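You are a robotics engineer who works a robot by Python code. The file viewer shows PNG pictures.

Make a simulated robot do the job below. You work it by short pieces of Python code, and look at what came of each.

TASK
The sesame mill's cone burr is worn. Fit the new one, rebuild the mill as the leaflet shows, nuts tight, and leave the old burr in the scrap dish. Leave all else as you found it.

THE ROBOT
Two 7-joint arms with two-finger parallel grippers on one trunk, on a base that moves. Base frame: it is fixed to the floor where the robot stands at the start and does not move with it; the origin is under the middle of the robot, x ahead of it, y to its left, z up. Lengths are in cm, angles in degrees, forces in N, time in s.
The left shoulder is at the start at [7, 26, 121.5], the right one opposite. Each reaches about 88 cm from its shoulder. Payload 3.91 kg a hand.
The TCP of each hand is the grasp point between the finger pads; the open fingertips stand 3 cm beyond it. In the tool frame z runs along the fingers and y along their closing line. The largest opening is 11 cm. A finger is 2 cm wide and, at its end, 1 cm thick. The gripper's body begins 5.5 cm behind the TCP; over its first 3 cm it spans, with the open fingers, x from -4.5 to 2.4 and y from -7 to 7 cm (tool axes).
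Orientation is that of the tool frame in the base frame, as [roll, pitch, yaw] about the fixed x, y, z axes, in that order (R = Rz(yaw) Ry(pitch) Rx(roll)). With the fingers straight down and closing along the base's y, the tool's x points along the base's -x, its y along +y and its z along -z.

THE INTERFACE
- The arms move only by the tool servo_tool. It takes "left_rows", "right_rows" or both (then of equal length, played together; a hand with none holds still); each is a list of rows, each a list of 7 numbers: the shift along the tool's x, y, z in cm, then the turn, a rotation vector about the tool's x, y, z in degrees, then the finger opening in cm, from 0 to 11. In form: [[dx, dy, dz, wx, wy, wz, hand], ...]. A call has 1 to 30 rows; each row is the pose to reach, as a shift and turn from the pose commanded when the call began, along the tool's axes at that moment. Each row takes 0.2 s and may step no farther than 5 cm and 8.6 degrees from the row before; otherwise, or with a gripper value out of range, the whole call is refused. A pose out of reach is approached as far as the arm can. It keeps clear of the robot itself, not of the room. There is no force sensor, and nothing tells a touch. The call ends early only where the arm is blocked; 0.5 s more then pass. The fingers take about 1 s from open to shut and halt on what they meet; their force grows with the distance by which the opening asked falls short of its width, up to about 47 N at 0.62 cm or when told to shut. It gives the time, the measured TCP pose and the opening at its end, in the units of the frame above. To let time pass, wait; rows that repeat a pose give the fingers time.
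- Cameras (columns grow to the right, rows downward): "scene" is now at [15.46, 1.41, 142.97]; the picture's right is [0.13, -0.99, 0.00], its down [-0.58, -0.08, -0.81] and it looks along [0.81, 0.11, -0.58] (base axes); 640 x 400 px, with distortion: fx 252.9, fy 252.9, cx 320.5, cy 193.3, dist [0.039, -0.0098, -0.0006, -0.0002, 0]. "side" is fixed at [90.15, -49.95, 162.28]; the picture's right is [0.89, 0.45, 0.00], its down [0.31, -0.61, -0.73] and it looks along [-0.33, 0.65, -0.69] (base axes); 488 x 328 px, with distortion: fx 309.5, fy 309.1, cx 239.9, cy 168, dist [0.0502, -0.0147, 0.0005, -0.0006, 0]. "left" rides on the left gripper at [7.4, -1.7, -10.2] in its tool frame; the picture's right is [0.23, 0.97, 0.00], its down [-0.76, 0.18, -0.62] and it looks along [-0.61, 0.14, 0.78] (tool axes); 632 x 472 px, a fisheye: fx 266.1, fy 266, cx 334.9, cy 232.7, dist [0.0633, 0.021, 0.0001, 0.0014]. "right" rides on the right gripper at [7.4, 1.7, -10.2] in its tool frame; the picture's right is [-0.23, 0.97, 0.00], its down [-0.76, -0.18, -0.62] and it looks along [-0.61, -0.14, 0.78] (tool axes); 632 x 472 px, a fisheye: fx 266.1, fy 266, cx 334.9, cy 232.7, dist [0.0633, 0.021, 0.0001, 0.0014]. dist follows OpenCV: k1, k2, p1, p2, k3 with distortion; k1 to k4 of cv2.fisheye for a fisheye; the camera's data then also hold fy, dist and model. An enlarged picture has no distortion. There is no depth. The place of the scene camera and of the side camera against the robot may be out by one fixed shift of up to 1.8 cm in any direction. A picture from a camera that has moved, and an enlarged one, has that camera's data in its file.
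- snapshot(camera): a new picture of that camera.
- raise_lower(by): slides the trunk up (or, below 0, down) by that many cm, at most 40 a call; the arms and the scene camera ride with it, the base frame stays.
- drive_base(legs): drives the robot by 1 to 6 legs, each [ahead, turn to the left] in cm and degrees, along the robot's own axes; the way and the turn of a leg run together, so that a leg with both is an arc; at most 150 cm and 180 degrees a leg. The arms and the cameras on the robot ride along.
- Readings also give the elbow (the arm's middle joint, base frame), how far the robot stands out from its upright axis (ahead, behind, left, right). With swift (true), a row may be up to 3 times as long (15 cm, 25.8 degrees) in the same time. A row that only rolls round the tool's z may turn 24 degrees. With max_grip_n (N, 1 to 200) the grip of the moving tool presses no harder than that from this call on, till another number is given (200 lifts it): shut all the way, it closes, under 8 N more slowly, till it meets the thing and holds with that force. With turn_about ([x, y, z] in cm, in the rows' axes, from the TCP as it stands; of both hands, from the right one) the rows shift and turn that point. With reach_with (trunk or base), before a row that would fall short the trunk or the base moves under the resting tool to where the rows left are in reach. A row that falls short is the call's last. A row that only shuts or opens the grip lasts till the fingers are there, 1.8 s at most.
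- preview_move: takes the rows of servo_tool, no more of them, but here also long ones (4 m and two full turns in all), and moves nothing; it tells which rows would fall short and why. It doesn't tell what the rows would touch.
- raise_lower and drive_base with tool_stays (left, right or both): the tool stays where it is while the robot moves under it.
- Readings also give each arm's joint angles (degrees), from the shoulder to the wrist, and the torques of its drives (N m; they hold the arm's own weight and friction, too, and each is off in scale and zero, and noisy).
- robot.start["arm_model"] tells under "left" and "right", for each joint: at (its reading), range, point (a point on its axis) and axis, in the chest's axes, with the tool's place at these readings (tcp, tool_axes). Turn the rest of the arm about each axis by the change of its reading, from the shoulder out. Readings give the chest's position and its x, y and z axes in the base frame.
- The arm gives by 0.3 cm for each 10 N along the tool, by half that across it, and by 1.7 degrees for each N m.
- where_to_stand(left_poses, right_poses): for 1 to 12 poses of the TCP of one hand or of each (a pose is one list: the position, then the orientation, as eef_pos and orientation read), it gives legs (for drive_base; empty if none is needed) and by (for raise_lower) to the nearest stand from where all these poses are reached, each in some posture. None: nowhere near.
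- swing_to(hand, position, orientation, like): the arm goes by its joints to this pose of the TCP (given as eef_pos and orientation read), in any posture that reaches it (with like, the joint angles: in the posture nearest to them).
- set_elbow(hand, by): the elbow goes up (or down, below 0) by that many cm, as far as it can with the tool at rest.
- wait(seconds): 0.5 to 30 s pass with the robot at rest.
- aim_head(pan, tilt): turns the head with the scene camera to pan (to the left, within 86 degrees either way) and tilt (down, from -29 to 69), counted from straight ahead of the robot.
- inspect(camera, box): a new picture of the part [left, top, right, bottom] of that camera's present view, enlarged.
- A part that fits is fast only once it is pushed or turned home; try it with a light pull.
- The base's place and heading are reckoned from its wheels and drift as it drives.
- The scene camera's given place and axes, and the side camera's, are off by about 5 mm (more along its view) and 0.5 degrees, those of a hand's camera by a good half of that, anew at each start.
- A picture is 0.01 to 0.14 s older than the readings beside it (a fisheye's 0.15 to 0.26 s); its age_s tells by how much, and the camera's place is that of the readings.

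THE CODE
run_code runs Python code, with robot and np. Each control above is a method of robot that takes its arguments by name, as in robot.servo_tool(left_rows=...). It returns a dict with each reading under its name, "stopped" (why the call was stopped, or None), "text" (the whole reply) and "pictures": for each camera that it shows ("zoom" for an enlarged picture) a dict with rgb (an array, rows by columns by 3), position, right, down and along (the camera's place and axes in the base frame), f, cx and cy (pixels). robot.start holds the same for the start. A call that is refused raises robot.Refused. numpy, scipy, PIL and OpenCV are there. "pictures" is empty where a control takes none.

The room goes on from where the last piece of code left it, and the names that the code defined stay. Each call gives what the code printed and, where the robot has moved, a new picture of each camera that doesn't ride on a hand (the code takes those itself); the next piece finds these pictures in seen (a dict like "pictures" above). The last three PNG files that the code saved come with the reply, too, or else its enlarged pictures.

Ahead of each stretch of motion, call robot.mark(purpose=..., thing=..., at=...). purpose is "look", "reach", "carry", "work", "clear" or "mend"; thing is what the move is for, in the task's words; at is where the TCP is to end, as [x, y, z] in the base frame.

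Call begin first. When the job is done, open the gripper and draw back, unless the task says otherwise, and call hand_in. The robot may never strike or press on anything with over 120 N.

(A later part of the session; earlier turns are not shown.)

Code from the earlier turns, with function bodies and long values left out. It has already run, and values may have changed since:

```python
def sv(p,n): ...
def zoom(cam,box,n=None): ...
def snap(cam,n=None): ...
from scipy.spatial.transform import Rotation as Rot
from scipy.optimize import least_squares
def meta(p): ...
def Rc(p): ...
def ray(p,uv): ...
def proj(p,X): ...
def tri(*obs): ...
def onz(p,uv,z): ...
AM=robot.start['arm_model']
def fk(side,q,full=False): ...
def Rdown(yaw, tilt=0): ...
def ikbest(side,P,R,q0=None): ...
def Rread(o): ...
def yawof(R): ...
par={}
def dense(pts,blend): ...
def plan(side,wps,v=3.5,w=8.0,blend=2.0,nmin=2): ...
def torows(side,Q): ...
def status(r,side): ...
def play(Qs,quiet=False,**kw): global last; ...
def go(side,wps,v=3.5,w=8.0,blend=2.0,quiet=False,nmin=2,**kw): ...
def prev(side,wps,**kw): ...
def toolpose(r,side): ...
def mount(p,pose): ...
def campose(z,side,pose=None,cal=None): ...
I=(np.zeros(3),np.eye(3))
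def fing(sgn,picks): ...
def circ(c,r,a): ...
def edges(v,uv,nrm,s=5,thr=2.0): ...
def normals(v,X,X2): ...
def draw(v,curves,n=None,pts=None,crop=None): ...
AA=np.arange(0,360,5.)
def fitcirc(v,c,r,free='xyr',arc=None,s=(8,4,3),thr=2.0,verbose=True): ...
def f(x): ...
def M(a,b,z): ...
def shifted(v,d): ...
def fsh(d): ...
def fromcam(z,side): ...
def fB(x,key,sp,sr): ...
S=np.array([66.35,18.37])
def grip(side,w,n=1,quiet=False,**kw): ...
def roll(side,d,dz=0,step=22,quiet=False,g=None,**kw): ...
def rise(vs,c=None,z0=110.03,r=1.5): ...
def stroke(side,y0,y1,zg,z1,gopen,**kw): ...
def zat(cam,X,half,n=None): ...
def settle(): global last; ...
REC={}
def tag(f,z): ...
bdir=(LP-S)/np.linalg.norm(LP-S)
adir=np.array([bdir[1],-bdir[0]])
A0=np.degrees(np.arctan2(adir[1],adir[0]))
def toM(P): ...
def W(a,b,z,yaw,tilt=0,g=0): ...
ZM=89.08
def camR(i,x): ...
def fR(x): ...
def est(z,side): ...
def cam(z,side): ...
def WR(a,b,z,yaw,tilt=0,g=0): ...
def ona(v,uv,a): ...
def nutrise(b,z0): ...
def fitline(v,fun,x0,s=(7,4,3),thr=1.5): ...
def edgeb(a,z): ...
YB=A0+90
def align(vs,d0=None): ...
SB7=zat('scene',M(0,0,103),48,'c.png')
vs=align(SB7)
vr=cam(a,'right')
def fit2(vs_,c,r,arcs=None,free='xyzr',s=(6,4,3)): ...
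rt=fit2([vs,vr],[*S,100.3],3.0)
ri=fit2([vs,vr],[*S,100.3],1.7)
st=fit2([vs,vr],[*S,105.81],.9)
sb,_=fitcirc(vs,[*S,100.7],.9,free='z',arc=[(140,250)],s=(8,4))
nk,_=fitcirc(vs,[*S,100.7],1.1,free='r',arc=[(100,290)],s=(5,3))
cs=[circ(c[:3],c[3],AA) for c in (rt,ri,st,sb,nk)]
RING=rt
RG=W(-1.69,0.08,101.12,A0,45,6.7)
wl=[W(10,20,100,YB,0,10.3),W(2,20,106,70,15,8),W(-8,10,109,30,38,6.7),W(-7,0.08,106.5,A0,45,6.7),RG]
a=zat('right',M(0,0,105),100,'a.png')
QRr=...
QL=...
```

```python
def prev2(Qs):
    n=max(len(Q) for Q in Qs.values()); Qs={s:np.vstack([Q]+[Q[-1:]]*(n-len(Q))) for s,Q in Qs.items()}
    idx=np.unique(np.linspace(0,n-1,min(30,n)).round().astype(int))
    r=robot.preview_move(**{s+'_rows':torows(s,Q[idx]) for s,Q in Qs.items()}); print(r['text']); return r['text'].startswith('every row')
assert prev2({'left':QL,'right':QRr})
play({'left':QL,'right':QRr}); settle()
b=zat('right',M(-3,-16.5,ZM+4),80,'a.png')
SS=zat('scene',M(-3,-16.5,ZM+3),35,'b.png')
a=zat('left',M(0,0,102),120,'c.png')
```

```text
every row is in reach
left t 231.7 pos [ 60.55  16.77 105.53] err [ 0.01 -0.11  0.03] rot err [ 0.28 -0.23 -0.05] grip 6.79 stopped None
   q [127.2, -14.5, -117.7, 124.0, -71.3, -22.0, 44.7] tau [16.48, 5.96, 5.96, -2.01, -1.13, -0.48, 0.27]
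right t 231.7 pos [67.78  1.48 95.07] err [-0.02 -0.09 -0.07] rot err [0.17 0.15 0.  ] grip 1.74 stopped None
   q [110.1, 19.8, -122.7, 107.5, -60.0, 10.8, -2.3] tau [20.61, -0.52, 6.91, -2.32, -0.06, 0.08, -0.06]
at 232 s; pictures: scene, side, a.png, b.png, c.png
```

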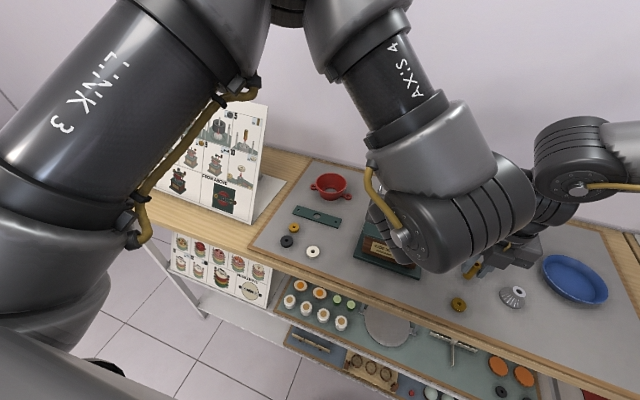

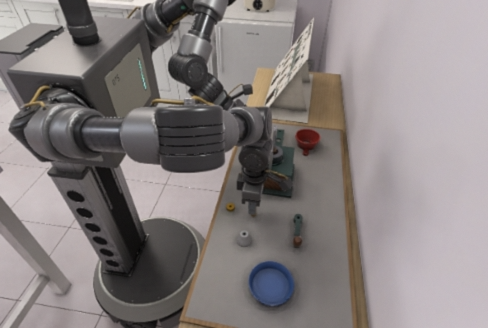

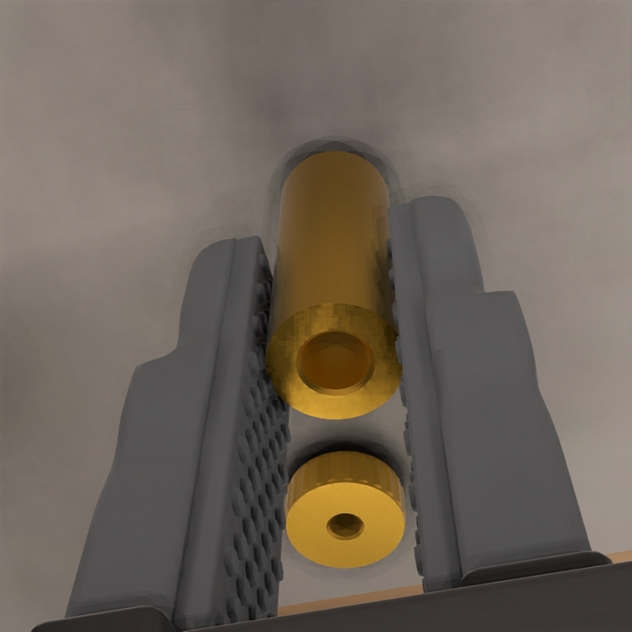

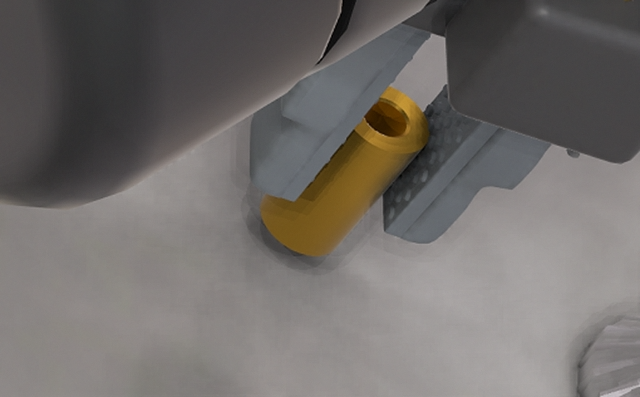

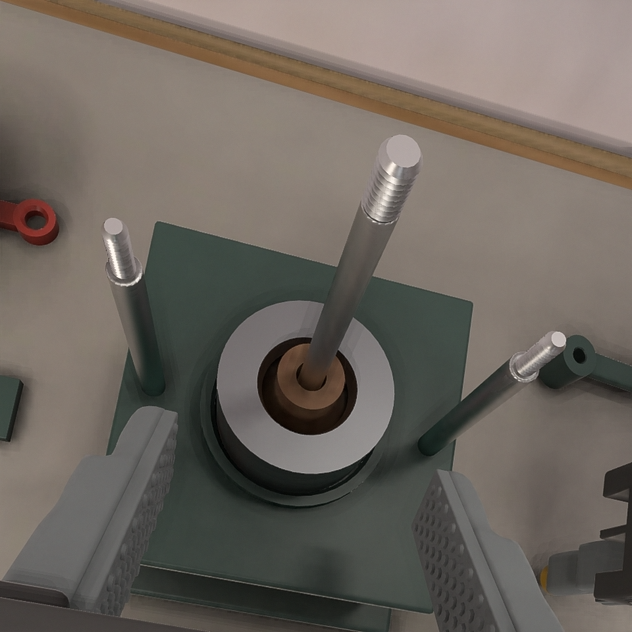

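```python
v=campose(b,'right',I)
t,_=fitcirc(v,[0,0,0.55],.9,free='xyz'); bt,_=fitcirc(v,[t[0],t[1],5.4],.9,free='z',arc=[(-60,60)],s=(10,4))
REC['sleeve'].update(intool=t,bottom=bt[2])
TIP={'S':(0,0,109.71,.3),'L':(0,5.4,105.96,.2),'R':(0,-5.4,105.96,.2)}
def locate(z,side,picks,extra=(),sp=.12,sr=.2,verbose=True):
    # refine the hand's pose from picked mill marks
    P,R=est(z,side)
    def pose(x): return P+x[:3],Rot.from_rotvec(np.radians(x[3:])).as_matrix()@R
    def f(x):
        c=campose(z,side,pose(x)); res=[]
        for n,uv in picks.items():
            X=M(*TIP[n][:3]) if n in TIP else M(*CORN[n]); res+=list((proj(c,X)[0]-uv)/(1 if n in TIP else 2))
        return np.r_[res,x[:3]/sp,x[3:]/sr]
    so=least_squares(f,np.zeros(6),loss='soft_l1')
    if verbose: print('hand off (a,b,z)',np.array([so.x[:2]@adir,so.x[:2]@bdir,so.x[2]]).round(3),'rot',so.x[3:],'res',so.fun[:-6].round(1))
    return pose(so.x)
CORN=dict(FL=(-6.58,6.58,97.35),FR=(-6.58,-6.58,97.35),BL=(6.58,6.58,97.35),BR=(6.58,-6.58,97.35))
ps=locate(a,'left',dict(S=(404,152),L=(113.5,226),R=(558,339),BL=(157,222),BR=(473,303),FR=(432,611)))
vl=campose(a,'left',ps)
c,_=fitcirc(vl,RING[:3],3.0,free='xyz'); print(toM(c)); c,_=fitcirc(vl,[*S,101.0],1.1,free='xyr'); print(toM(c))
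c,_=fitcirc(vl,[*S,101.0],.5,free='xyr'); print(toM(c))
```

```text
circ [ 0.11 -0.03  0.6   0.9 ] n 70 good 56 of 72 med 0.32
circ [ 0.11 -0.03  5.38  0.9 ] n 30 good 30 of 30 med 0.23
hand off (a,b,z) [-0.03 -0.04  0.06] rot [ 0.18 -0.01 -0.29] res [-0.2  0.1  0.4 -0.5  0.2  0.3 -0.4 -0.7 -0.2 -0.1 -0.3  1.1]
circ [ 66.32  18.37 100.42   3.  ] n 68 good 68 of 72 med 0.23
[ -0.03   0.01 100.42]
circ [ 66.39  18.39 101.     1.11] n 64 good 63 of 72 med 0.22
[  0.05   0.01 101.  ]
circ [ 66.4   18.39 101.     0.51] n 55 good 51 of 72 med 0.21
[  0.05   0.01 101.  ]
at 232 s; pictures: none, as the robot has not moved
```

```python
REC['sleeve']['place']=WR(-3,-16.5,ZM+5.33,A0)
RG=W(-1.62,0.04,101.08,A0,45,6.7)
play({'right':plan('right',[REC['sleeve']['place']],v=0.3),'left':plan('left',[RG],v=1.6)}); settle()
b=zat('right',M(-3,-16.5,ZM+4),80,'a.png'); REC['sleeve']['placed']=b
print(fitcirc(campose(b,'right',I),[0.1,0,0.6],.9,free='xyz')[0])
a=zat('left',M(0,0,101),120,'b.png'); REC['ring']=dict(pre=a)
zat('side',M(0,0,101),35,'c.png');
```

```text
right t 233.6 pos [67.76  1.68 94.51] err [-0.04  0.11  0.04] rot err [0.14 0.24 0.  ] grip 1.74 stopped None
   q [109.3, 19.7, -122.9, 107.2, -59.8, 10.2, -2.4] tau [20.91, -0.26, 6.64, -2.39, -0.03, 0.08, -0.05]
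left t 233.6 pos [ 64.93  17.9  101.17] err [ 0.15 -0.08  0.09] rot err [ 0.21 -0.25 -0.12] grip 6.79 stopped None
   q [119.4, -13.6, -124.0, 114.8, -66.9, -27.5, 35.3] tau [17.88, 6.02, 6.47, -2.75, -0.79, -0.77, 0.13]
circ [ 0.12 -0.03  0.58  0.9 ] n 68 good 62 of 72 med 0.19
[ 0.12 -0.03  0.58  0.9 ]
at 234 s; pictures: scene, side, a.png, b.png, c.png
```

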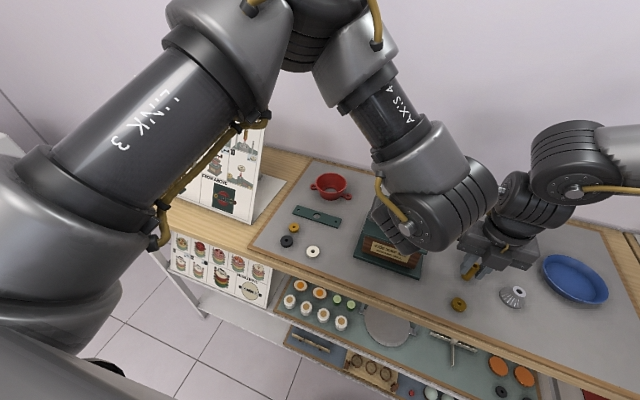

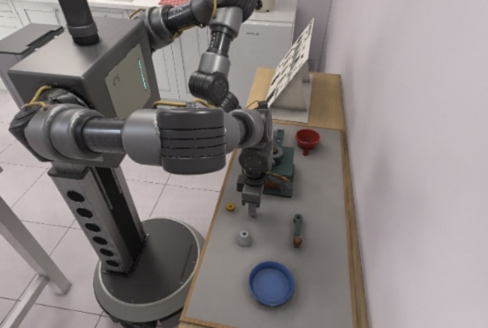

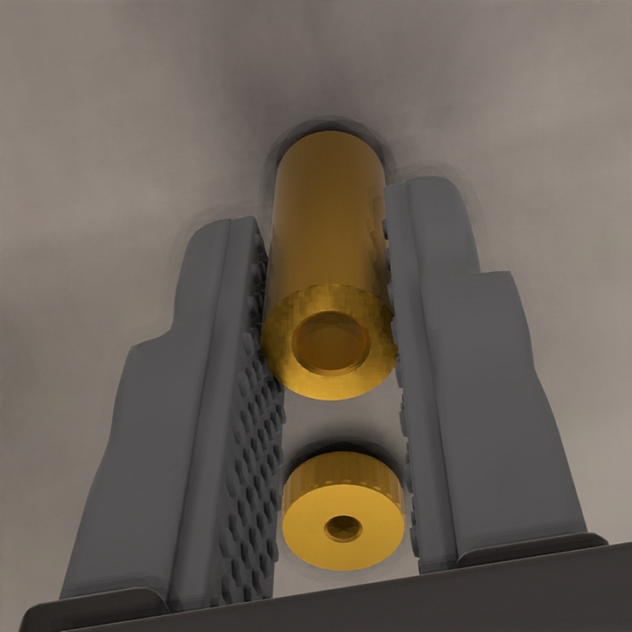

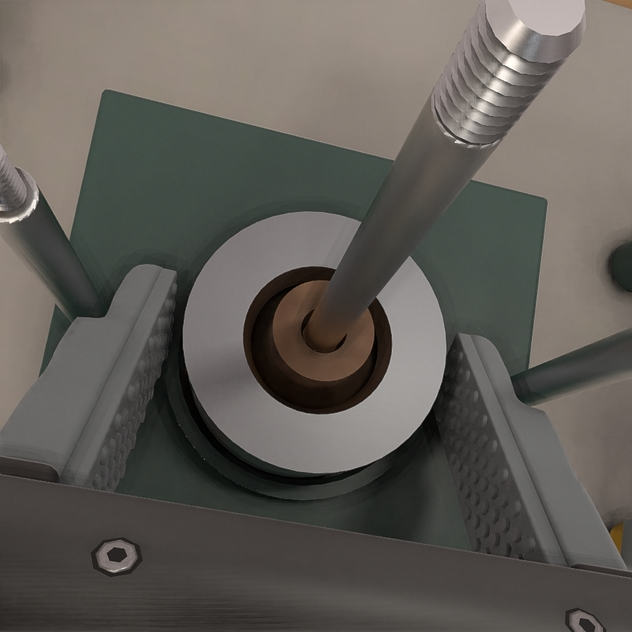

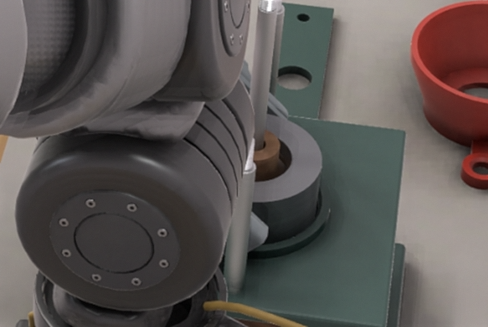

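```python
robot.mark(purpose='clear',thing='sleeve',at=list(M(-3,-16.5,100)))
grip('right',3.2,quiet=True); settle()
b=zat('right',M(-3,-16.5,ZM+4),80,'a.png'); REC['sleeve']['released']=b
print(fitcirc(campose(b,'right',I),[0.1,0,0.6],.9,free='xyz')[0])
go('right',[WR(-3,-16.5,100.5,A0,0,3.2)],v=2,quiet=True)
robot.mark(purpose='reach',thing='ring burr',at=list(RG[:3]))
grip('left',0,max_grip_n=200); settle()
a=zat('left',M(0,0,101),120,'b.png'); REC['ring'].update(held=a,grasp=par['left'].copy())
```

```text
circ [-0.07 -0.01  0.72  0.9 ] n 18 good 14 of 72 med 0.42
[-0.07 -0.01  0.72  0.9 ]
left t 238.0 pos [ 64.88  17.86 101.17] err [ 0.1  -0.12  0.09] rot err [ 0.21 -0.25 -0.02] grip 5.99 stopped None
   q [119.4, -13.6, -124.0, 114.8, -67.0, -27.5, 35.4] tau [16.82, 5.88, 6.4, -2.99, -0.69, -0.61, 0.1]
at 239 s; pictures: scene, side, a.png, b.png
```

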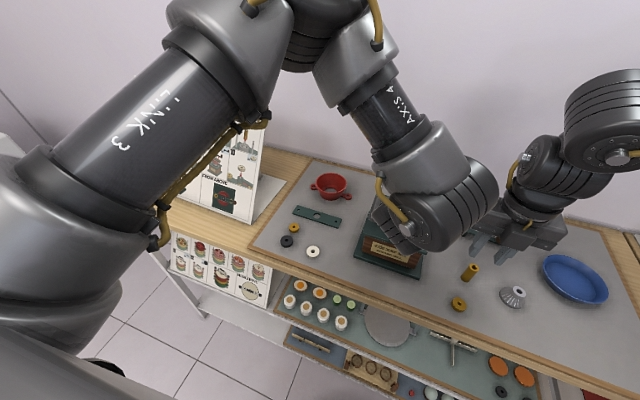

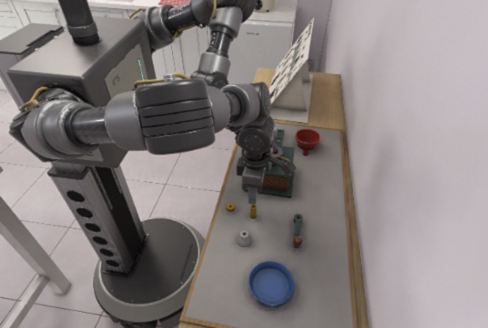

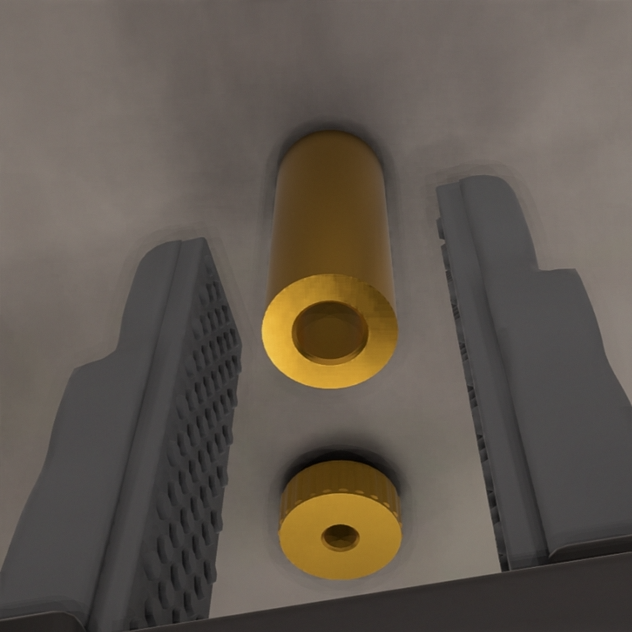

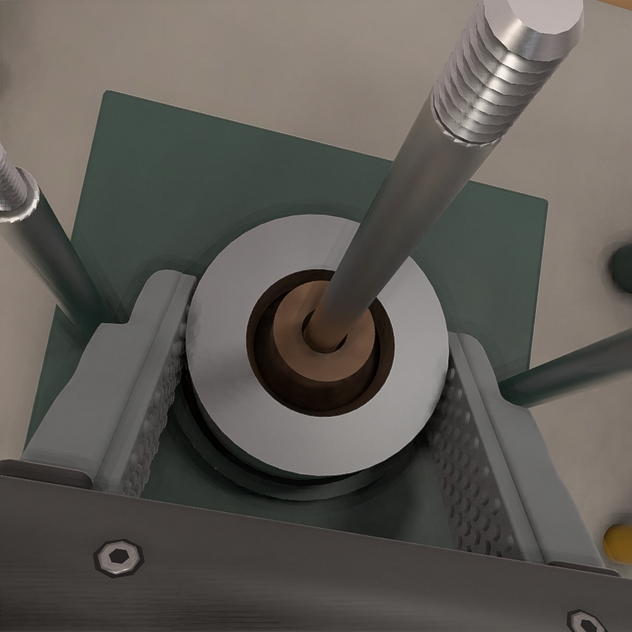

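```python
wl=[W(-1.62,0.04,116.5,A0,45),W(-3,22,115.5,A0,45)]
assert prev2({'left':plan('left',wl,v=[2,3.5],blend=1)})
robot.mark(purpose='carry',thing='ring burr',at=list(M(-3,22,115.5)))
go('left',[W(-1.62,0.04,106.5,A0,45)],v=1.4); settle()
a=zat('left',M(0,0,105),120,'a.png'); REC['ring']['lifted']=a
zat('side',M(0,0,101),35,'b.png');
```

```text
every row is in reach
left t 240.0 pos [ 64.93  18.05 106.67] err [0.15 0.07 0.17] rot err [ 0.09 -0.08  0.01] grip 5.99 stopped None
   q [126.0, -10.2, -119.3, 116.2, -67.1, -21.0, 32.6] tau [17.95, 5.84, 6.51, -3.95, -0.94, -0.81, 0.23]
at 241 s; pictures: scene, side, a.png, b.png
```

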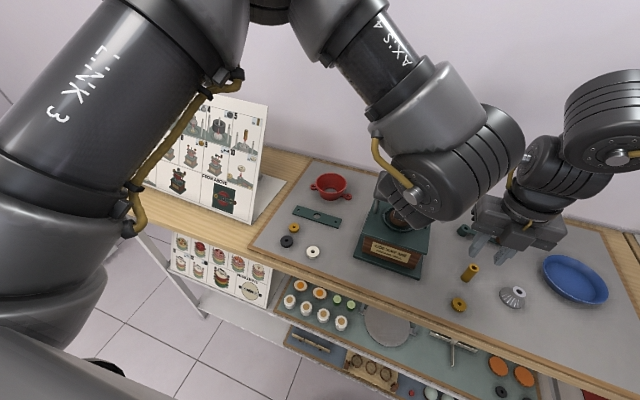

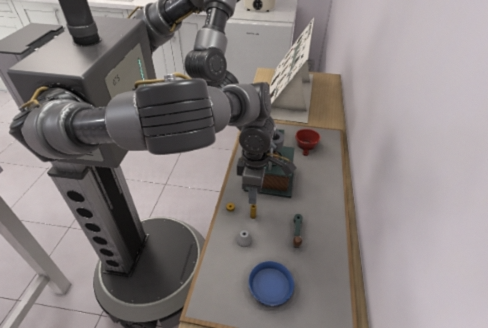

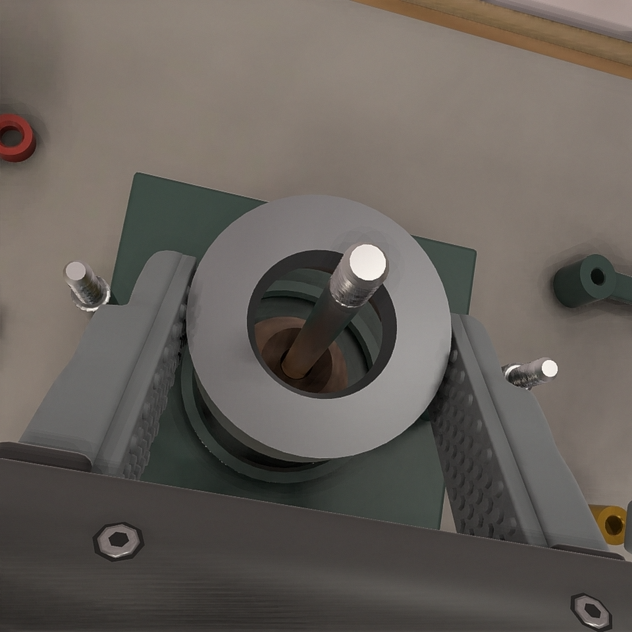

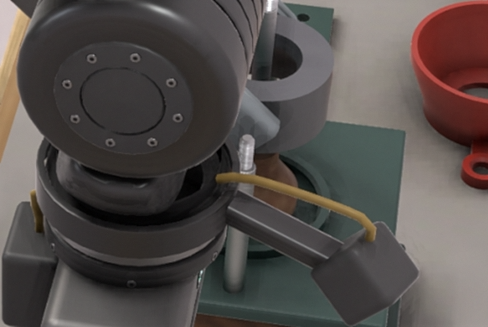

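```python
QL=plan('left',[W(-1.62,0.04,116.5,A0,45),W(-3,22,115.5,A0,45)],v=[2.4,3.8],blend=1)
QRr=plan('right',[WR(-4,-16,106,A0,10,3.4),WR(-4.5,-9,112,A0,24,3.6),WR(-4.5,0,111.5,A0,30,3.6),WR(-4.2,0,108,A0,30,3.6)],v=[0.8,2,2.4,1.8],blend=2); print(len(QL),len(QRr))
for i in range(0,len(QRr),2): print(i,toM(QRr[i][:3]),QRr[i][3:],toM(QL[min(i,len(QL)-1)][:3]))
assert prev2({'left':QL,'right':QRr})
n=len(QL)
play({'left':QL,'right':QRr[:n]}); QRrest=QRr[n:]
OB=zat('scene',M(0,0,103),48,'a.png'); OB2=zat('scene',M(0,0,99.5),32,'b.png'); NB=zat('scene',M(-3.7,-24.6,91),32,'c.png')
```

```text
11 18
0 [ -3.07 -16.56 100.95] [15.    0.7   3.21] [ -1.62   0.04 107.68]
2 [ -3.35 -16.42 102.49] [15.    3.5   3.27] [ -1.62   0.04 112.39]
4 [ -3.63 -16.28 104.03] [15.    6.29  3.33] [ -1.71   1.54 116.43]
6 [ -3.88 -15.93 105.53] [15.    9.13  3.38] [ -2.18   8.98 116.09]
8 [ -4.17 -13.69 108.13] [15.   14.81  3.47] [ -2.65  16.42 115.75]
10 [ -4.38 -10.72 110.68] [15.   20.76  3.55] [ -3.   22.  115.5]
12 [ -4.5   -6.72 111.93] [15.   25.58  3.6 ] [ -3.   22.  115.5]
14 [ -4.5   -2.02 111.67] [15.   28.72  3.6 ] [ -3.   22.  115.5]
16 [ -4.27  -0.1  108.94] [15.  30.   3.6] [ -3.   22.  115.5]
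every row is in reach
left t 243.7 pos [ 57.68  38.9  115.44] err [-0.02  0.08 -0.06] rot err [ 0.03 -0.1  -0.06] grip 5.99 stopped None
   q [137.4, 30.9, -120.6, 135.7, -65.2, -19.5, 7.9] tau [16.7, -2.6, 7.25, -4.94, -0.25, -1.14, 0.28]
right t 243.7 pos [ 65.14   6.85 110.73] err [ 0.22 -0.03  0.05] rot err [0.23 0.23 0.01] grip 3.58 stopped None
   q [128.8, 14.3, -111.9, 120.6, -67.0, 6.9, 16.9] tau [17.5, 1.31, 5.75, -3.26, -0.26, -0.3, -0.07]
at 244 s; pictures: scene, side, a.png, b.png, c.png
```

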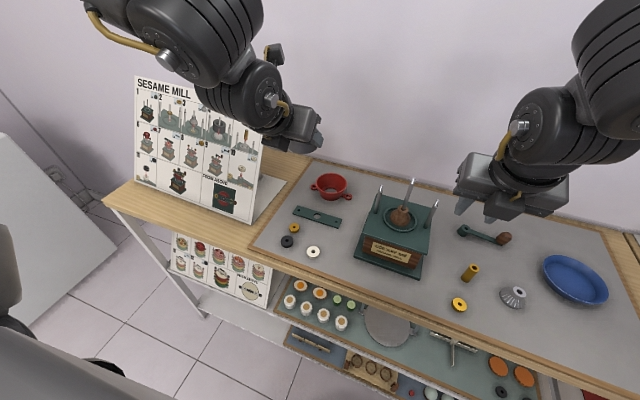

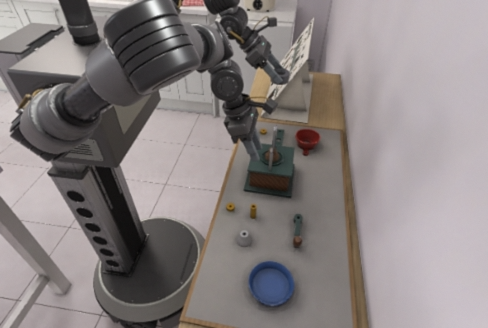

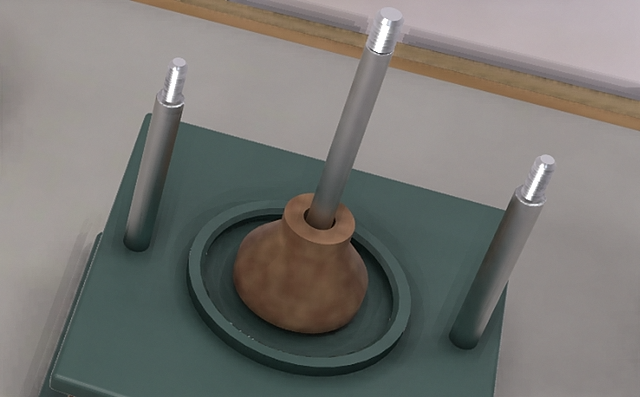

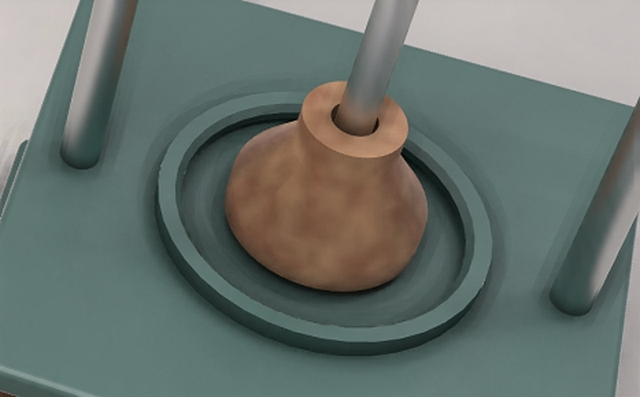

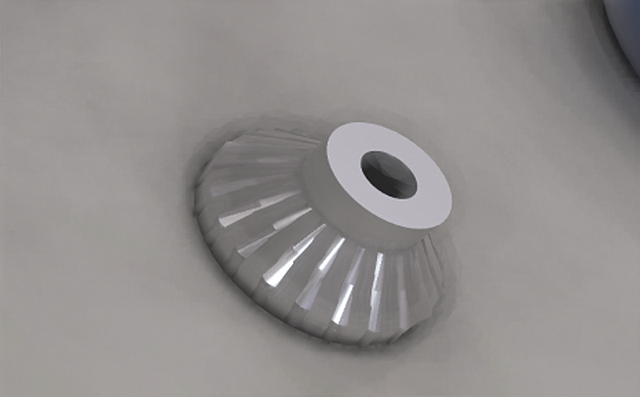

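```python
vo=align(OB); dS2=vo['position']-OB['position']; print(dS2)
vn=shifted(NB,dS2)
c0=onz(vn,(389,175),92.5); t,_=fitcirc(vn,c0,1.1,free='xyz'); print(toM(t))
az=np.degrees(np.arctan2(*(vn['position'][:2]-t[:2])[::-1]))
nb,_=fitcirc(vn,[*t[:2],t[2]-.85],1.1,free='z',arc=[(az-60,az+60)],s=(10,5,3))
bb,_=fitcirc(vn,[*t[:2],t[2]-3.3],2.2,free='zr',arc=[(az-80,az+80)],s=(12,6,3))
draw(vn,[circ(c[:3],c[3],AA) for c in (t,nb,bb)],'a.png')
v2=shifted(OB2,dS2); t2,_=fitcirc(v2,[*S,101],1.1,free='xy'); print(toM(t2))
b2,_=fitcirc(v2,[*t2[:2],97.7],2.1,free='zr',arc=[(110,280)],s=(12,6,3))
r2,_=fitcirc(v2,[*S,97.8],3.45,free='zr'); r3,_=fitcirc(v2,[*S,r2[2]],3.15,free='r')
draw(v2,[circ(c[:3],c[3],AA) for c in (t2,b2,r2,r3,[*t2[:2],t2[2]-(t[2]-nb[2]),1.1])],'b.png');
```

```text
circ [ 66.32  18.37 109.71   0.3 ] n 72 good 72 of 72 med 0.24
[-0.26  0.13 -0.83]
circ [69.23 -6.76 91.5   1.1 ] n 72 good 72 of 72 med 0.23
[ -3.79 -25.01  91.49]
circ [69.23 -6.76 90.56  1.1 ] n 28 good 27 of 30 med 0.47
circ [69.23 -6.76 88.23  2.08] n 36 good 31 of 40 med 0.33
circ [ 66.43  18.45 101.     1.1 ] n 65 good 63 of 72 med 0.22
[  0.1    0.05 101.  ]
circ [66.43 18.45 97.77  2.09] n 43 good 38 of 43 med 0.44
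circ [66.35 18.37 97.85  3.41] n 43 good 27 of 72 med 0.96
circ [66.35 18.37 97.85  3.06] n 53 good 32 of 72 med 1.0
at 244 s; pictures: a.png, b.png
```

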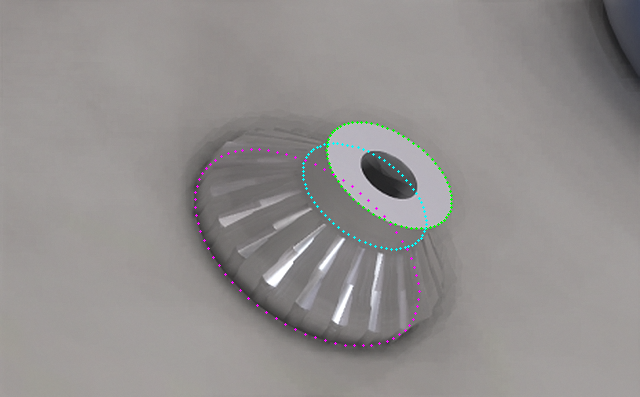

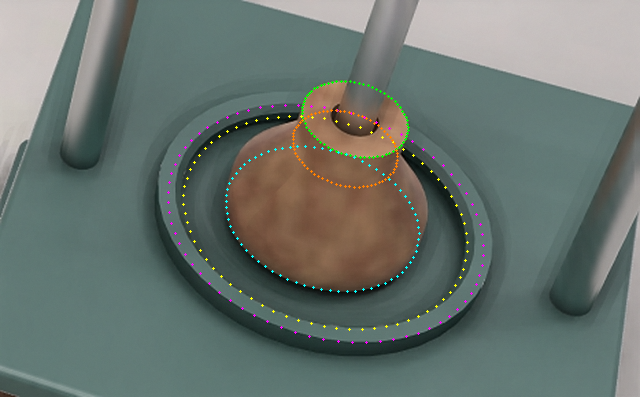

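```python
BG=WR(-1.12,0.04,103.1,A0,30,3.4)
robot.mark(purpose='reach',thing='old burr',at=list(BG[:3]))
go('right',[WR(-4.5,-8,112,A0,25,3.6),WR(-4.5,0,111.5,A0,30,3.6),WR(-3.5,0.04,107.2,A0,30,3.4),BG],v=[2.4,2.6,2.2,1.4],blend=2); settle()
a=zat('right',M(0,0,102),120,'a.png'); REC['old']=dict(pre=a)
v=cam(a,'right'); c,_=fitcirc(v,[*t2[:2],101],1.1,free='xy'); print(toM(c)); c,_=fitcirc(v,c[:3],1.1,free='xyz'); print(toM(c))
zat('side',M(0,0,101),30,'b.png');
```

```text
right t 246.2 pos [ 65.27  18.04 103.07] err [-0.02  0.02 -0.09] rot err [ 0.28  0.28 -0.2 ] grip 3.46 stopped None
   q [119.4, -5.6, -116.7, 107.1, -65.5, -7.6, 23.8] tau [18.5, 3.34, 5.69, -2.57, -0.48, -0.52, 0.01]
circ [ 66.46  18.36 101.     1.1 ] n 55 good 48 of 72 med 0.39
[  0.1   -0.04 101.  ]
circ [ 66.46  18.36 101.22   1.1 ] n 58 good 52 of 72 med 0.25
[  0.1   -0.04 101.22]
at 247 s; pictures: scene, side, a.png, b.png
```

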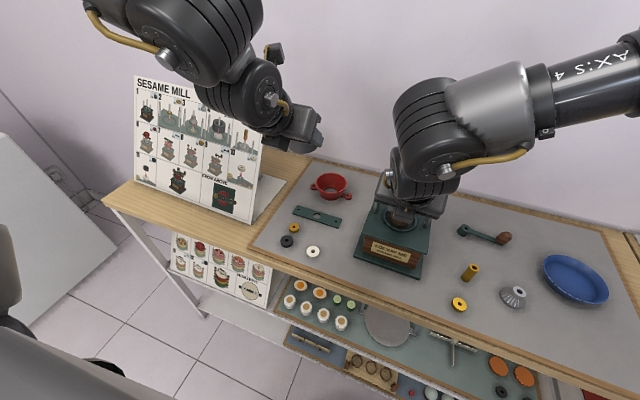

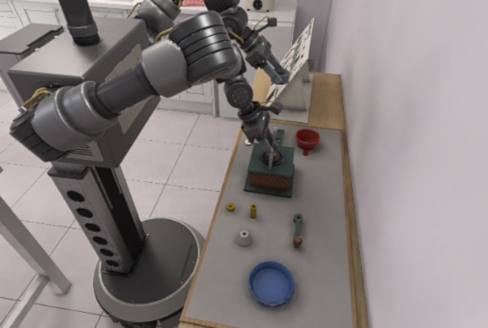

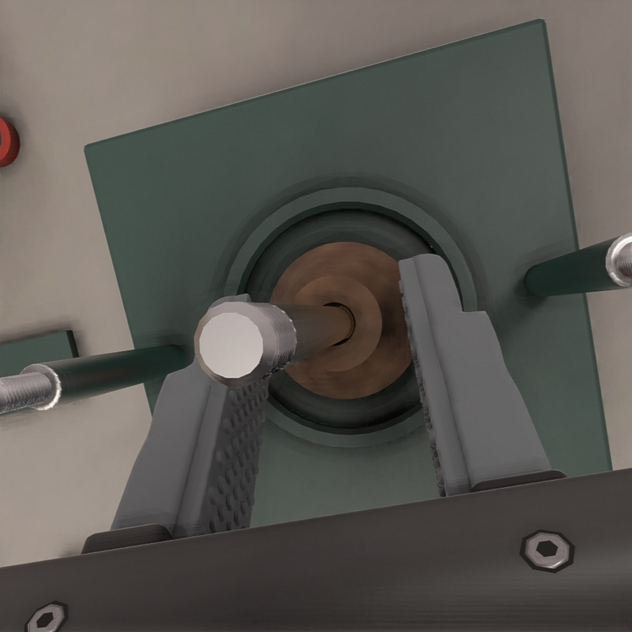

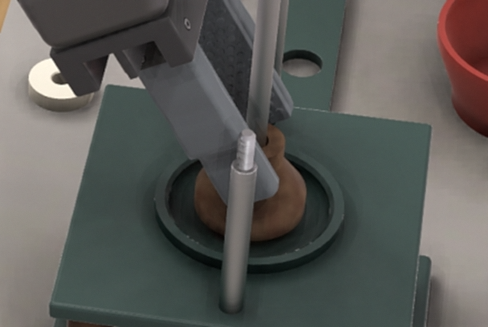

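```python
ps=locate(a,'right',dict(S=(231,345),BL=(85,146),BR=(545,18)))
grip('right',0); settle()
a=zat('right',M(0,0,102),120,'a.png'); REC['old'].update(held=a,grasp=par['right'].copy())
robot.mark(purpose='carry',thing='old burr',at=list(M(1.5,-34.5,95)))
go('right',[WR(-1.15,0.02,108,A0,30)],v=1.2); settle()
a=zat('right',M(0,0,104),120,'b.png'); REC['old']['lifted']=a
WS=zat('scene',M(0,0,99.5),32,'c.png')
```

```text
hand off (a,b,z) [-0.07  0.01 -0.1 ] rot [ 0.32  0.08 -0.1 ] res [ 0.1 -0.  -0.5 -0.9 -0.2  2.3]
right t 247.8 pos [ 65.25  18.05 103.22] err [-0.04  0.03  0.06] rot err [0.09 0.33 0.2 ] grip 2.16 stopped None
   q [119.9, -5.6, -117.0, 107.4, -65.0, -7.3, 23.5] tau [18.02, 3.49, 5.39, -3.22, -0.32, -0.41, -0.01]
right t 249.8 pos [ 65.25  18.07 108.02] err [-0.01  0.07 -0.04] rot err [0.12 0.55 0.25] grip 2.16 stopped None
   q [124.8, -3.5, -113.4, 106.8, -66.7, -1.3, 21.2] tau [19.85, 5.18, 5.74, -4.18, -0.6, -1.13, -0.02]
at 250 s; pictures: scene, side, a.png, b.png, c.png
```

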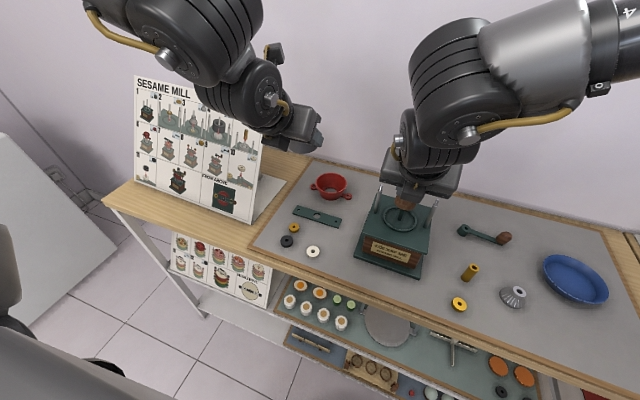

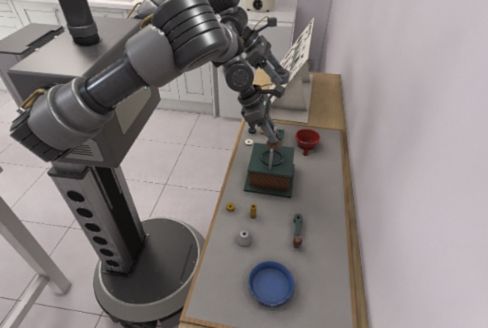

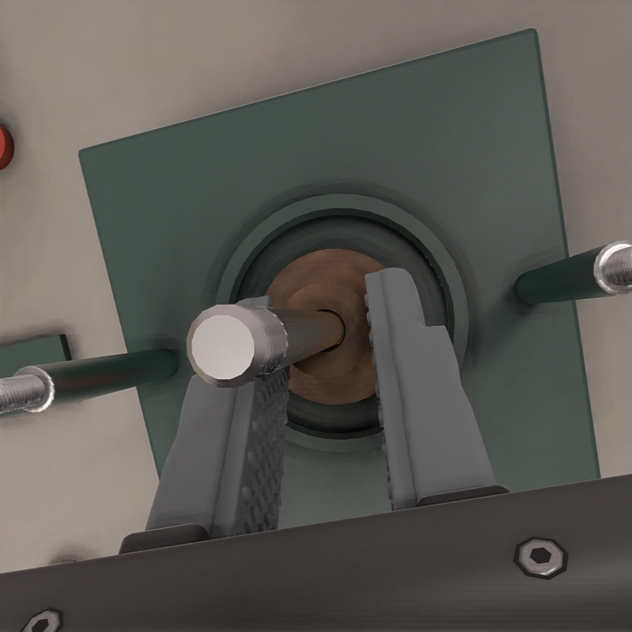

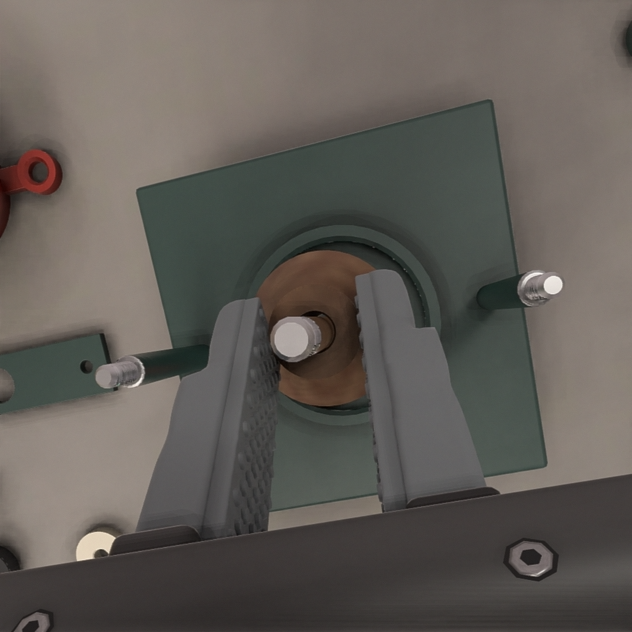

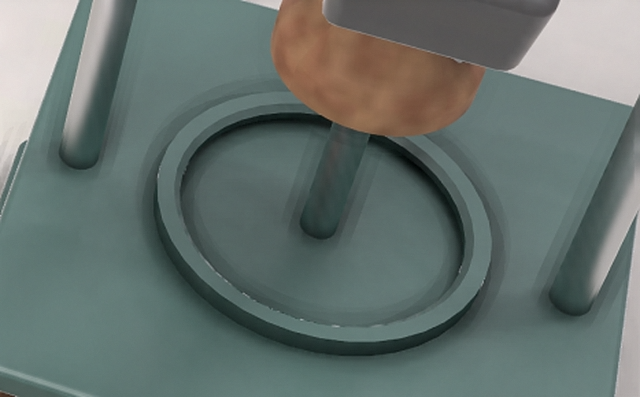

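```python
last=robot.wait(seconds=5)
zat('scene',M(0,0,100.5),32,'a.png'); zat('side',M(0,0,102),26,'b.png'); snap('left','c.png');
```

```text
at 255 s; pictures: scene, side, a.png, b.png, c.png
```

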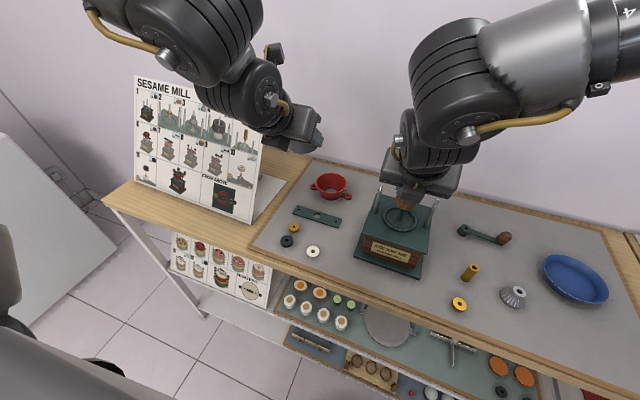

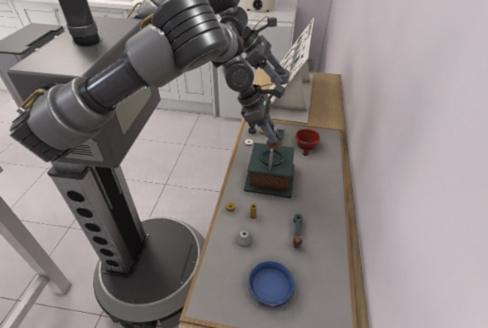

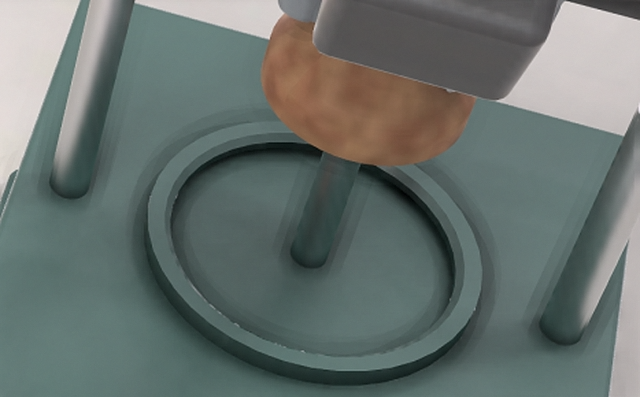

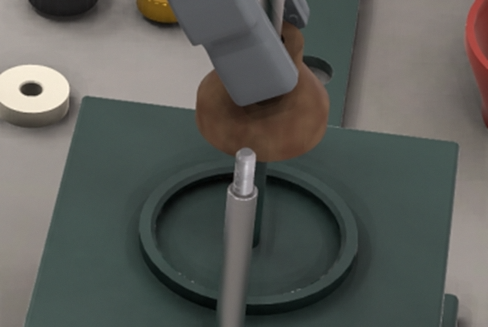

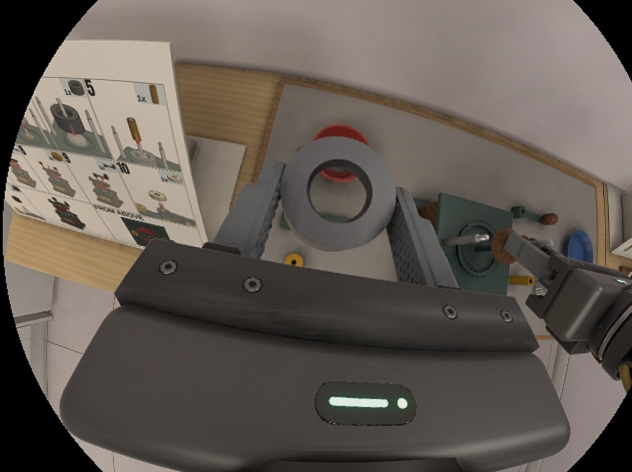

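```python
CP=np.array(last['chest position']); CA=np.array(last['chest axes']).T; print(CP)
def ikw(side,q6,q0=None):
    q,e=ikbest(side,CA.T@(q6[:3]-CP),CA.T@Rdown(q6[3],q6[4]),q0); pts=fk(side,q,True)[2]@CA.T+CP
    print(q.round(0),round(e,2),'elbow',toM(pts[3]).round(0),'j5',toM(pts[4]).round(0),'wrist',toM(pts[5]).round(0)); return q
q0=last['left_joint angles']
q1=ikw('left',W(-6.4,15,92.8,A0,45),q0)
for yaw in (-75,-65,-50):
    for tl in (80,92):
        q=ikw('left',W(0,2.4,101.6,yaw,tl),q1)
ikw('left',W(0,13,101.6,-75,92),q1)
wl=[W(-6.4,15.5,98,A0,45),W(-6.4,15.5,92.8,A0,45),W(-8,15.5,99,A0,45),W(-3,15,103,-35,72),W(0,12,101.6,A0-90,92),W(0,2.4,101.6,A0-90,92)]
prev('left',wl,blend=0)
```

```text
[ 14.96   2.45 121.46]
[ 108.   -3. -140.  134.  -73.  -54.   49.] 0.02 elbow [-11.  22. 131.] j5 [-20.  10. 112.] wrist [-20.  15. 106.]
[ 106.  -13. -147.  130.  -84. -115.   45.] 46.27 elbow [-12.  16. 129.] j5 [-21.   8. 109.] wrist [-19.  14. 105.]
[ 106.  -13. -147.  126.  -84. -115.   52.] 46.11 elbow [-12.  16. 129.] j5 [-20.   7. 109.] wrist [-18.  13. 104.]
[ 105.  -11. -147.  128.  -84. -115.   46.] 37.8 elbow [-11.  17. 128.] j5 [-20.   8. 108.] wrist [-18.  14. 104.]
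[ 105.  -12. -147.  125.  -84. -115.   52.] 37.2 elbow [-11.  16. 128.] j5 [-19.   7. 108.] wrist [-17.  13. 104.]
[ 103.  -10. -147.  125.  -84. -114.   47.] 25.48 elbow [-11.  18. 127.] j5 [-19.   8. 108.] wrist [-18.  14. 103.]
[ 103.  -10. -147.  122.  -84. -115.   51.] 23.81 elbow [-11.  18. 127.] j5 [-18.   8. 107.] wrist [-16.  14. 103.]
[ 106.   -0. -147.  136.  -84. -115.   43.] 54.92 elbow [-11.  24. 129.] j5 [-20.  14. 111.] wrist [-20.  20. 106.]
every row is in reach
at 255 s; pictures: scene, side
```

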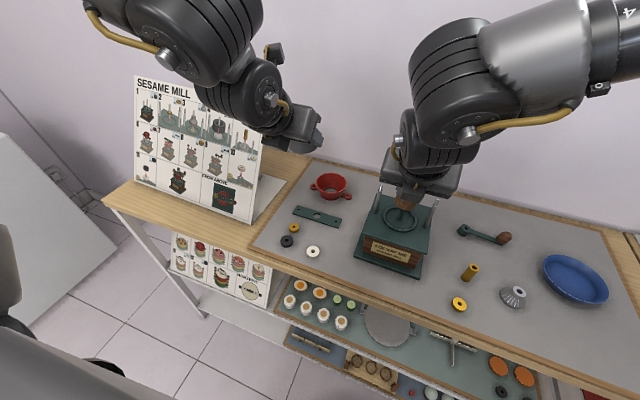

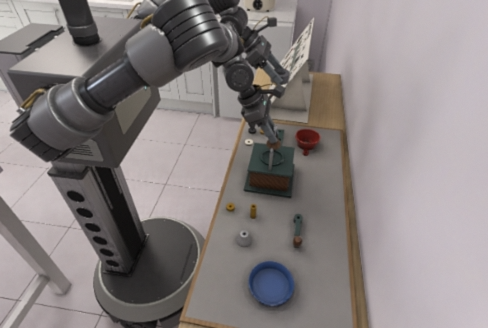

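```python
Q=plan('left',wl,blend=0); q=np.array(q0,float)
for i,q6 in enumerate(Q):
    q,e=ikbest('left',CA.T@(q6[:3]-CP),CA.T@Rdown(q6[3],q6[4]),q)
    if i%3==0 or i==len(Q)-1:
        pts=fk('left',q,True)[2]@CA.T+CP; print(i,toM(q6[:3]).round(0),q6[3:5].round(0),q.round(0),round(e,2),'elbow',toM(pts[3]).round(0),'j5',toM(pts[4]).round(0),'wrist',toM(pts[5]).round(0))
rng=np.random.default_rng(0); rg=np.array(AM['left']['range']); seen_=[]
for k in range(25):
    q,e=ikbest('left',CA.T@(Q[-1][:3]-CP),CA.T@Rdown(*Q[-1][3:5]),rng.uniform(rg[:,0],rg[:,1]))
    if e<.3 and not any(np.abs(q-s_).max()<5 for s_ in seen_):
        seen_.append(q); pts=fk('left',q,True)[2]@CA.T+CP; print(q.round(0),'elbow',toM(pts[3]).round(0),'j5',toM(pts[4]).round(0))
```

```text
0 [ -3.  21. 114.] [15. 45.] [ 136.   29. -121.  137.  -66.  -22.   11.] 0.01 elbow [-23.  42. 145.] j5 [-20.  21. 134.] wrist [-17.  21. 127.]
3 [ -5.  18. 105.] [15. 45.] [ 126.   13. -130.  141.  -66.  -39.   30.] 0.01 elbow [-17.  32. 142.] j5 [-20.  15. 125.] wrist [-19.  18. 118.]
6 [-6. 16. 95.] [15. 45.] [ 111.   -2. -139.  136.  -71.  -52.   48.] 0.02 elbow [-12.  23. 133.] j5 [-20.  11. 115.] wrist [-20.  16. 108.]
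9 [-8. 15. 99.] [12. 47.] [ 119.   -4. -140.  143.  -69.  -52.   51.] 0.03 elbow [-14.  21. 138.] j5 [-23.  12. 118.] wrist [-21.  16. 112.]
12 [ -6.  15. 101.] [-8. 58.] [  92.   42. -104.  142.  -48.  -62.  -39.] 0.01 elbow [-19.  49. 122.] j5 [-19.  26. 117.] wrist [-20.  22. 111.]
15 [ -4.  15. 103.] [-29.  69.] [ 48.  54. -55. 133. -30. -31. -99.] 0.0 elbow [-30.  54. 106.] j5 [-18.  35. 111.] wrist [-16.  27. 109.]
18 [ -2.  14. 102.] [-50.  79.] [  38.   48.  -41.  117.  -33.    3. -117.] 0.0 elbow [-31.  52. 102.] j5 [-13.  37. 108.] wrist [-10.  31. 106.]
21 [ -0.  12. 102.] [-70.  90.] [  49.   44.  -56.   96.  -30.   37. -126.] 0.0 elbow [-26.  50. 104.] j5 [ -6.  37. 105.] wrist [ -2.  31. 102.]
24 [  0.   4. 102.] [-75.  92.] [  52.   33.  -59.   91.  -30.   35. -127.] 0.0 elbow [-22.  44. 102.] j5 [ -4.  30. 103.] wrist [  0.  23. 101.]
25 [  0.   2. 102.] [-75.  92.] [  52.   31.  -59.   91.  -30.   33. -127.] 0.0 elbow [-21.  43. 102.] j5 [ -3.  28. 103.] wrist [  0.  21. 101.]
[  52.   31.  -59.   91.  -30.   33. -127.] elbow [-21.  43. 102.] j5 [ -3.  28. 103.]
at 255 s; pictures: none, as the robot has not moved
```

```python
def trace(side,Q,q,every=3):
    q=np.array(q,float)
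    for i,q6 in enumerate(Q):
        q,e=ikbest(side,CA.T@(q6[:3]-CP),CA.T@Rdown(q6[3],q6[4]),q)
        if i%every==0 or i==len(Q)-1:
            pts=fk(side,q,True)[2]@CA.T+CP; print(i,toM(q6[:3]).round(0),q6[3:5].round(0),q.round(0),round(e,2),'elbow',toM(pts[3]).round(0),'j5',toM(pts[4]).round(0),'wrist',toM(pts[5]).round(0))
wl=[W(-6.4,15.2,98,A0,45),W(-6.4,15.2,92.8,A0,45),W(-9,15.2,98,A0,48),W(-11,8,101,A0-8,75),W(-10,0,101.3,A0,91),W(-2.4,0,101.6,A0,91),W(-2.4,0,99.5,A0,91)]
Q=plan('left',wl,blend=0); trace('left',Q,q0)
def about(dy,z,tilt=30,g=0,back=1.15,c=(0,0.02)):
    return WR(c[0]-back*np.cos(np.radians(dy)),c[1]-back*np.sin(np.radians(dy)),z,A0+dy,tilt,g)
QRr=np.array([about(d,108) for d in np.linspace(0,80,12)[1:]]); trace('right',QRr,last['right_joint angles'],5)
prev2({'left':Q,'right':QRr})
```

```text
0 [ -3.  21. 114.] [15. 45.] [ 136.   29. -121.  137.  -66.  -22.   11.] 0.01 elbow [-24.  41. 145.] j5 [-20.  21. 134.] wrist [-17.  21. 127.]
3 [ -5.  18. 105.] [15. 45.] [ 126.   13. -130.  141.  -66.  -39.   30.] 0.01 elbow [-17.  32. 142.] j5 [-20.  15. 125.] wrist [-19.  18. 118.]
6 [-6. 15. 95.] [15. 45.] [ 112.   -2. -139.  137.  -71.  -51.   48.] 0.02 elbow [-12.  22. 133.] j5 [-20.  11. 115.] wrist [-20.  15. 109.]
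9 [-9. 14. 98.] [14. 52.] [ 117.  -22. -147.  144.  -79.  -53.   79.] 3.07 elbow [-15.  10. 135.] j5 [-26.   8. 114.] wrist [-23.  14. 110.]
12 [-11.   8. 101.] [ 8. 74.] [ 122.  -23. -140.  144.  -84.  -56.   77.] 20.55 elbow [-17.   9. 137.] j5 [-27.   6. 116.] wrist [-23.  11. 113.]
15 [ -9.   0. 101.] [15. 91.] [ 119.  -23. -132.  128.  -84.  -52.   64.] 33.77 elbow [-17.   9. 136.] j5 [-24.  -1. 116.] wrist [-20.   4. 112.]
18 [ -2.  -0. 100.] [15. 91.] [ 110.  -23. -140.  114.  -84.  -62.   60.] 25.65 elbow [-14.   9. 131.] j5 [-19.  -2. 111.] wrist [-16.   3. 106.]
0 [ -1.  -0. 108.] [22. 30.] [ 125.   -1. -114.  109.  -63.   -4.   15.] 0.0 elbow [-14. -23. 142.] j5 [-14.  -2. 131.] wrist [-11.  -1. 125.]
5 [ -1.  -1. 108.] [59. 30.] [ 115.   15. -105.  112.  -57.   -6.  -32.] 0.0 elbow [-11. -33. 137.] j5 [-10. -10. 132.] wrist [ -8.  -7. 125.]
10 [ -0.  -1. 108.] [95. 30.] [108.  21. -99. 102. -53.  12. -79.] 0.0 elbow [-10. -37. 132.] j5 [ -4. -14. 131.] wrist [ -2. -11. 125.]
left hand would fall short: row 10, 11, 12, 13, 14, 15, 16, 17, 18, 19 (row 10: joint 3, 4, 5 at its end (1 is at the shoulder); short by 1.4 cm and 3.0 degrees; another posture of the arm reaches the last pose; with reach_with the robot looks for a place from which the rows are in reach)
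at 255 s; pictures: scene, side
```

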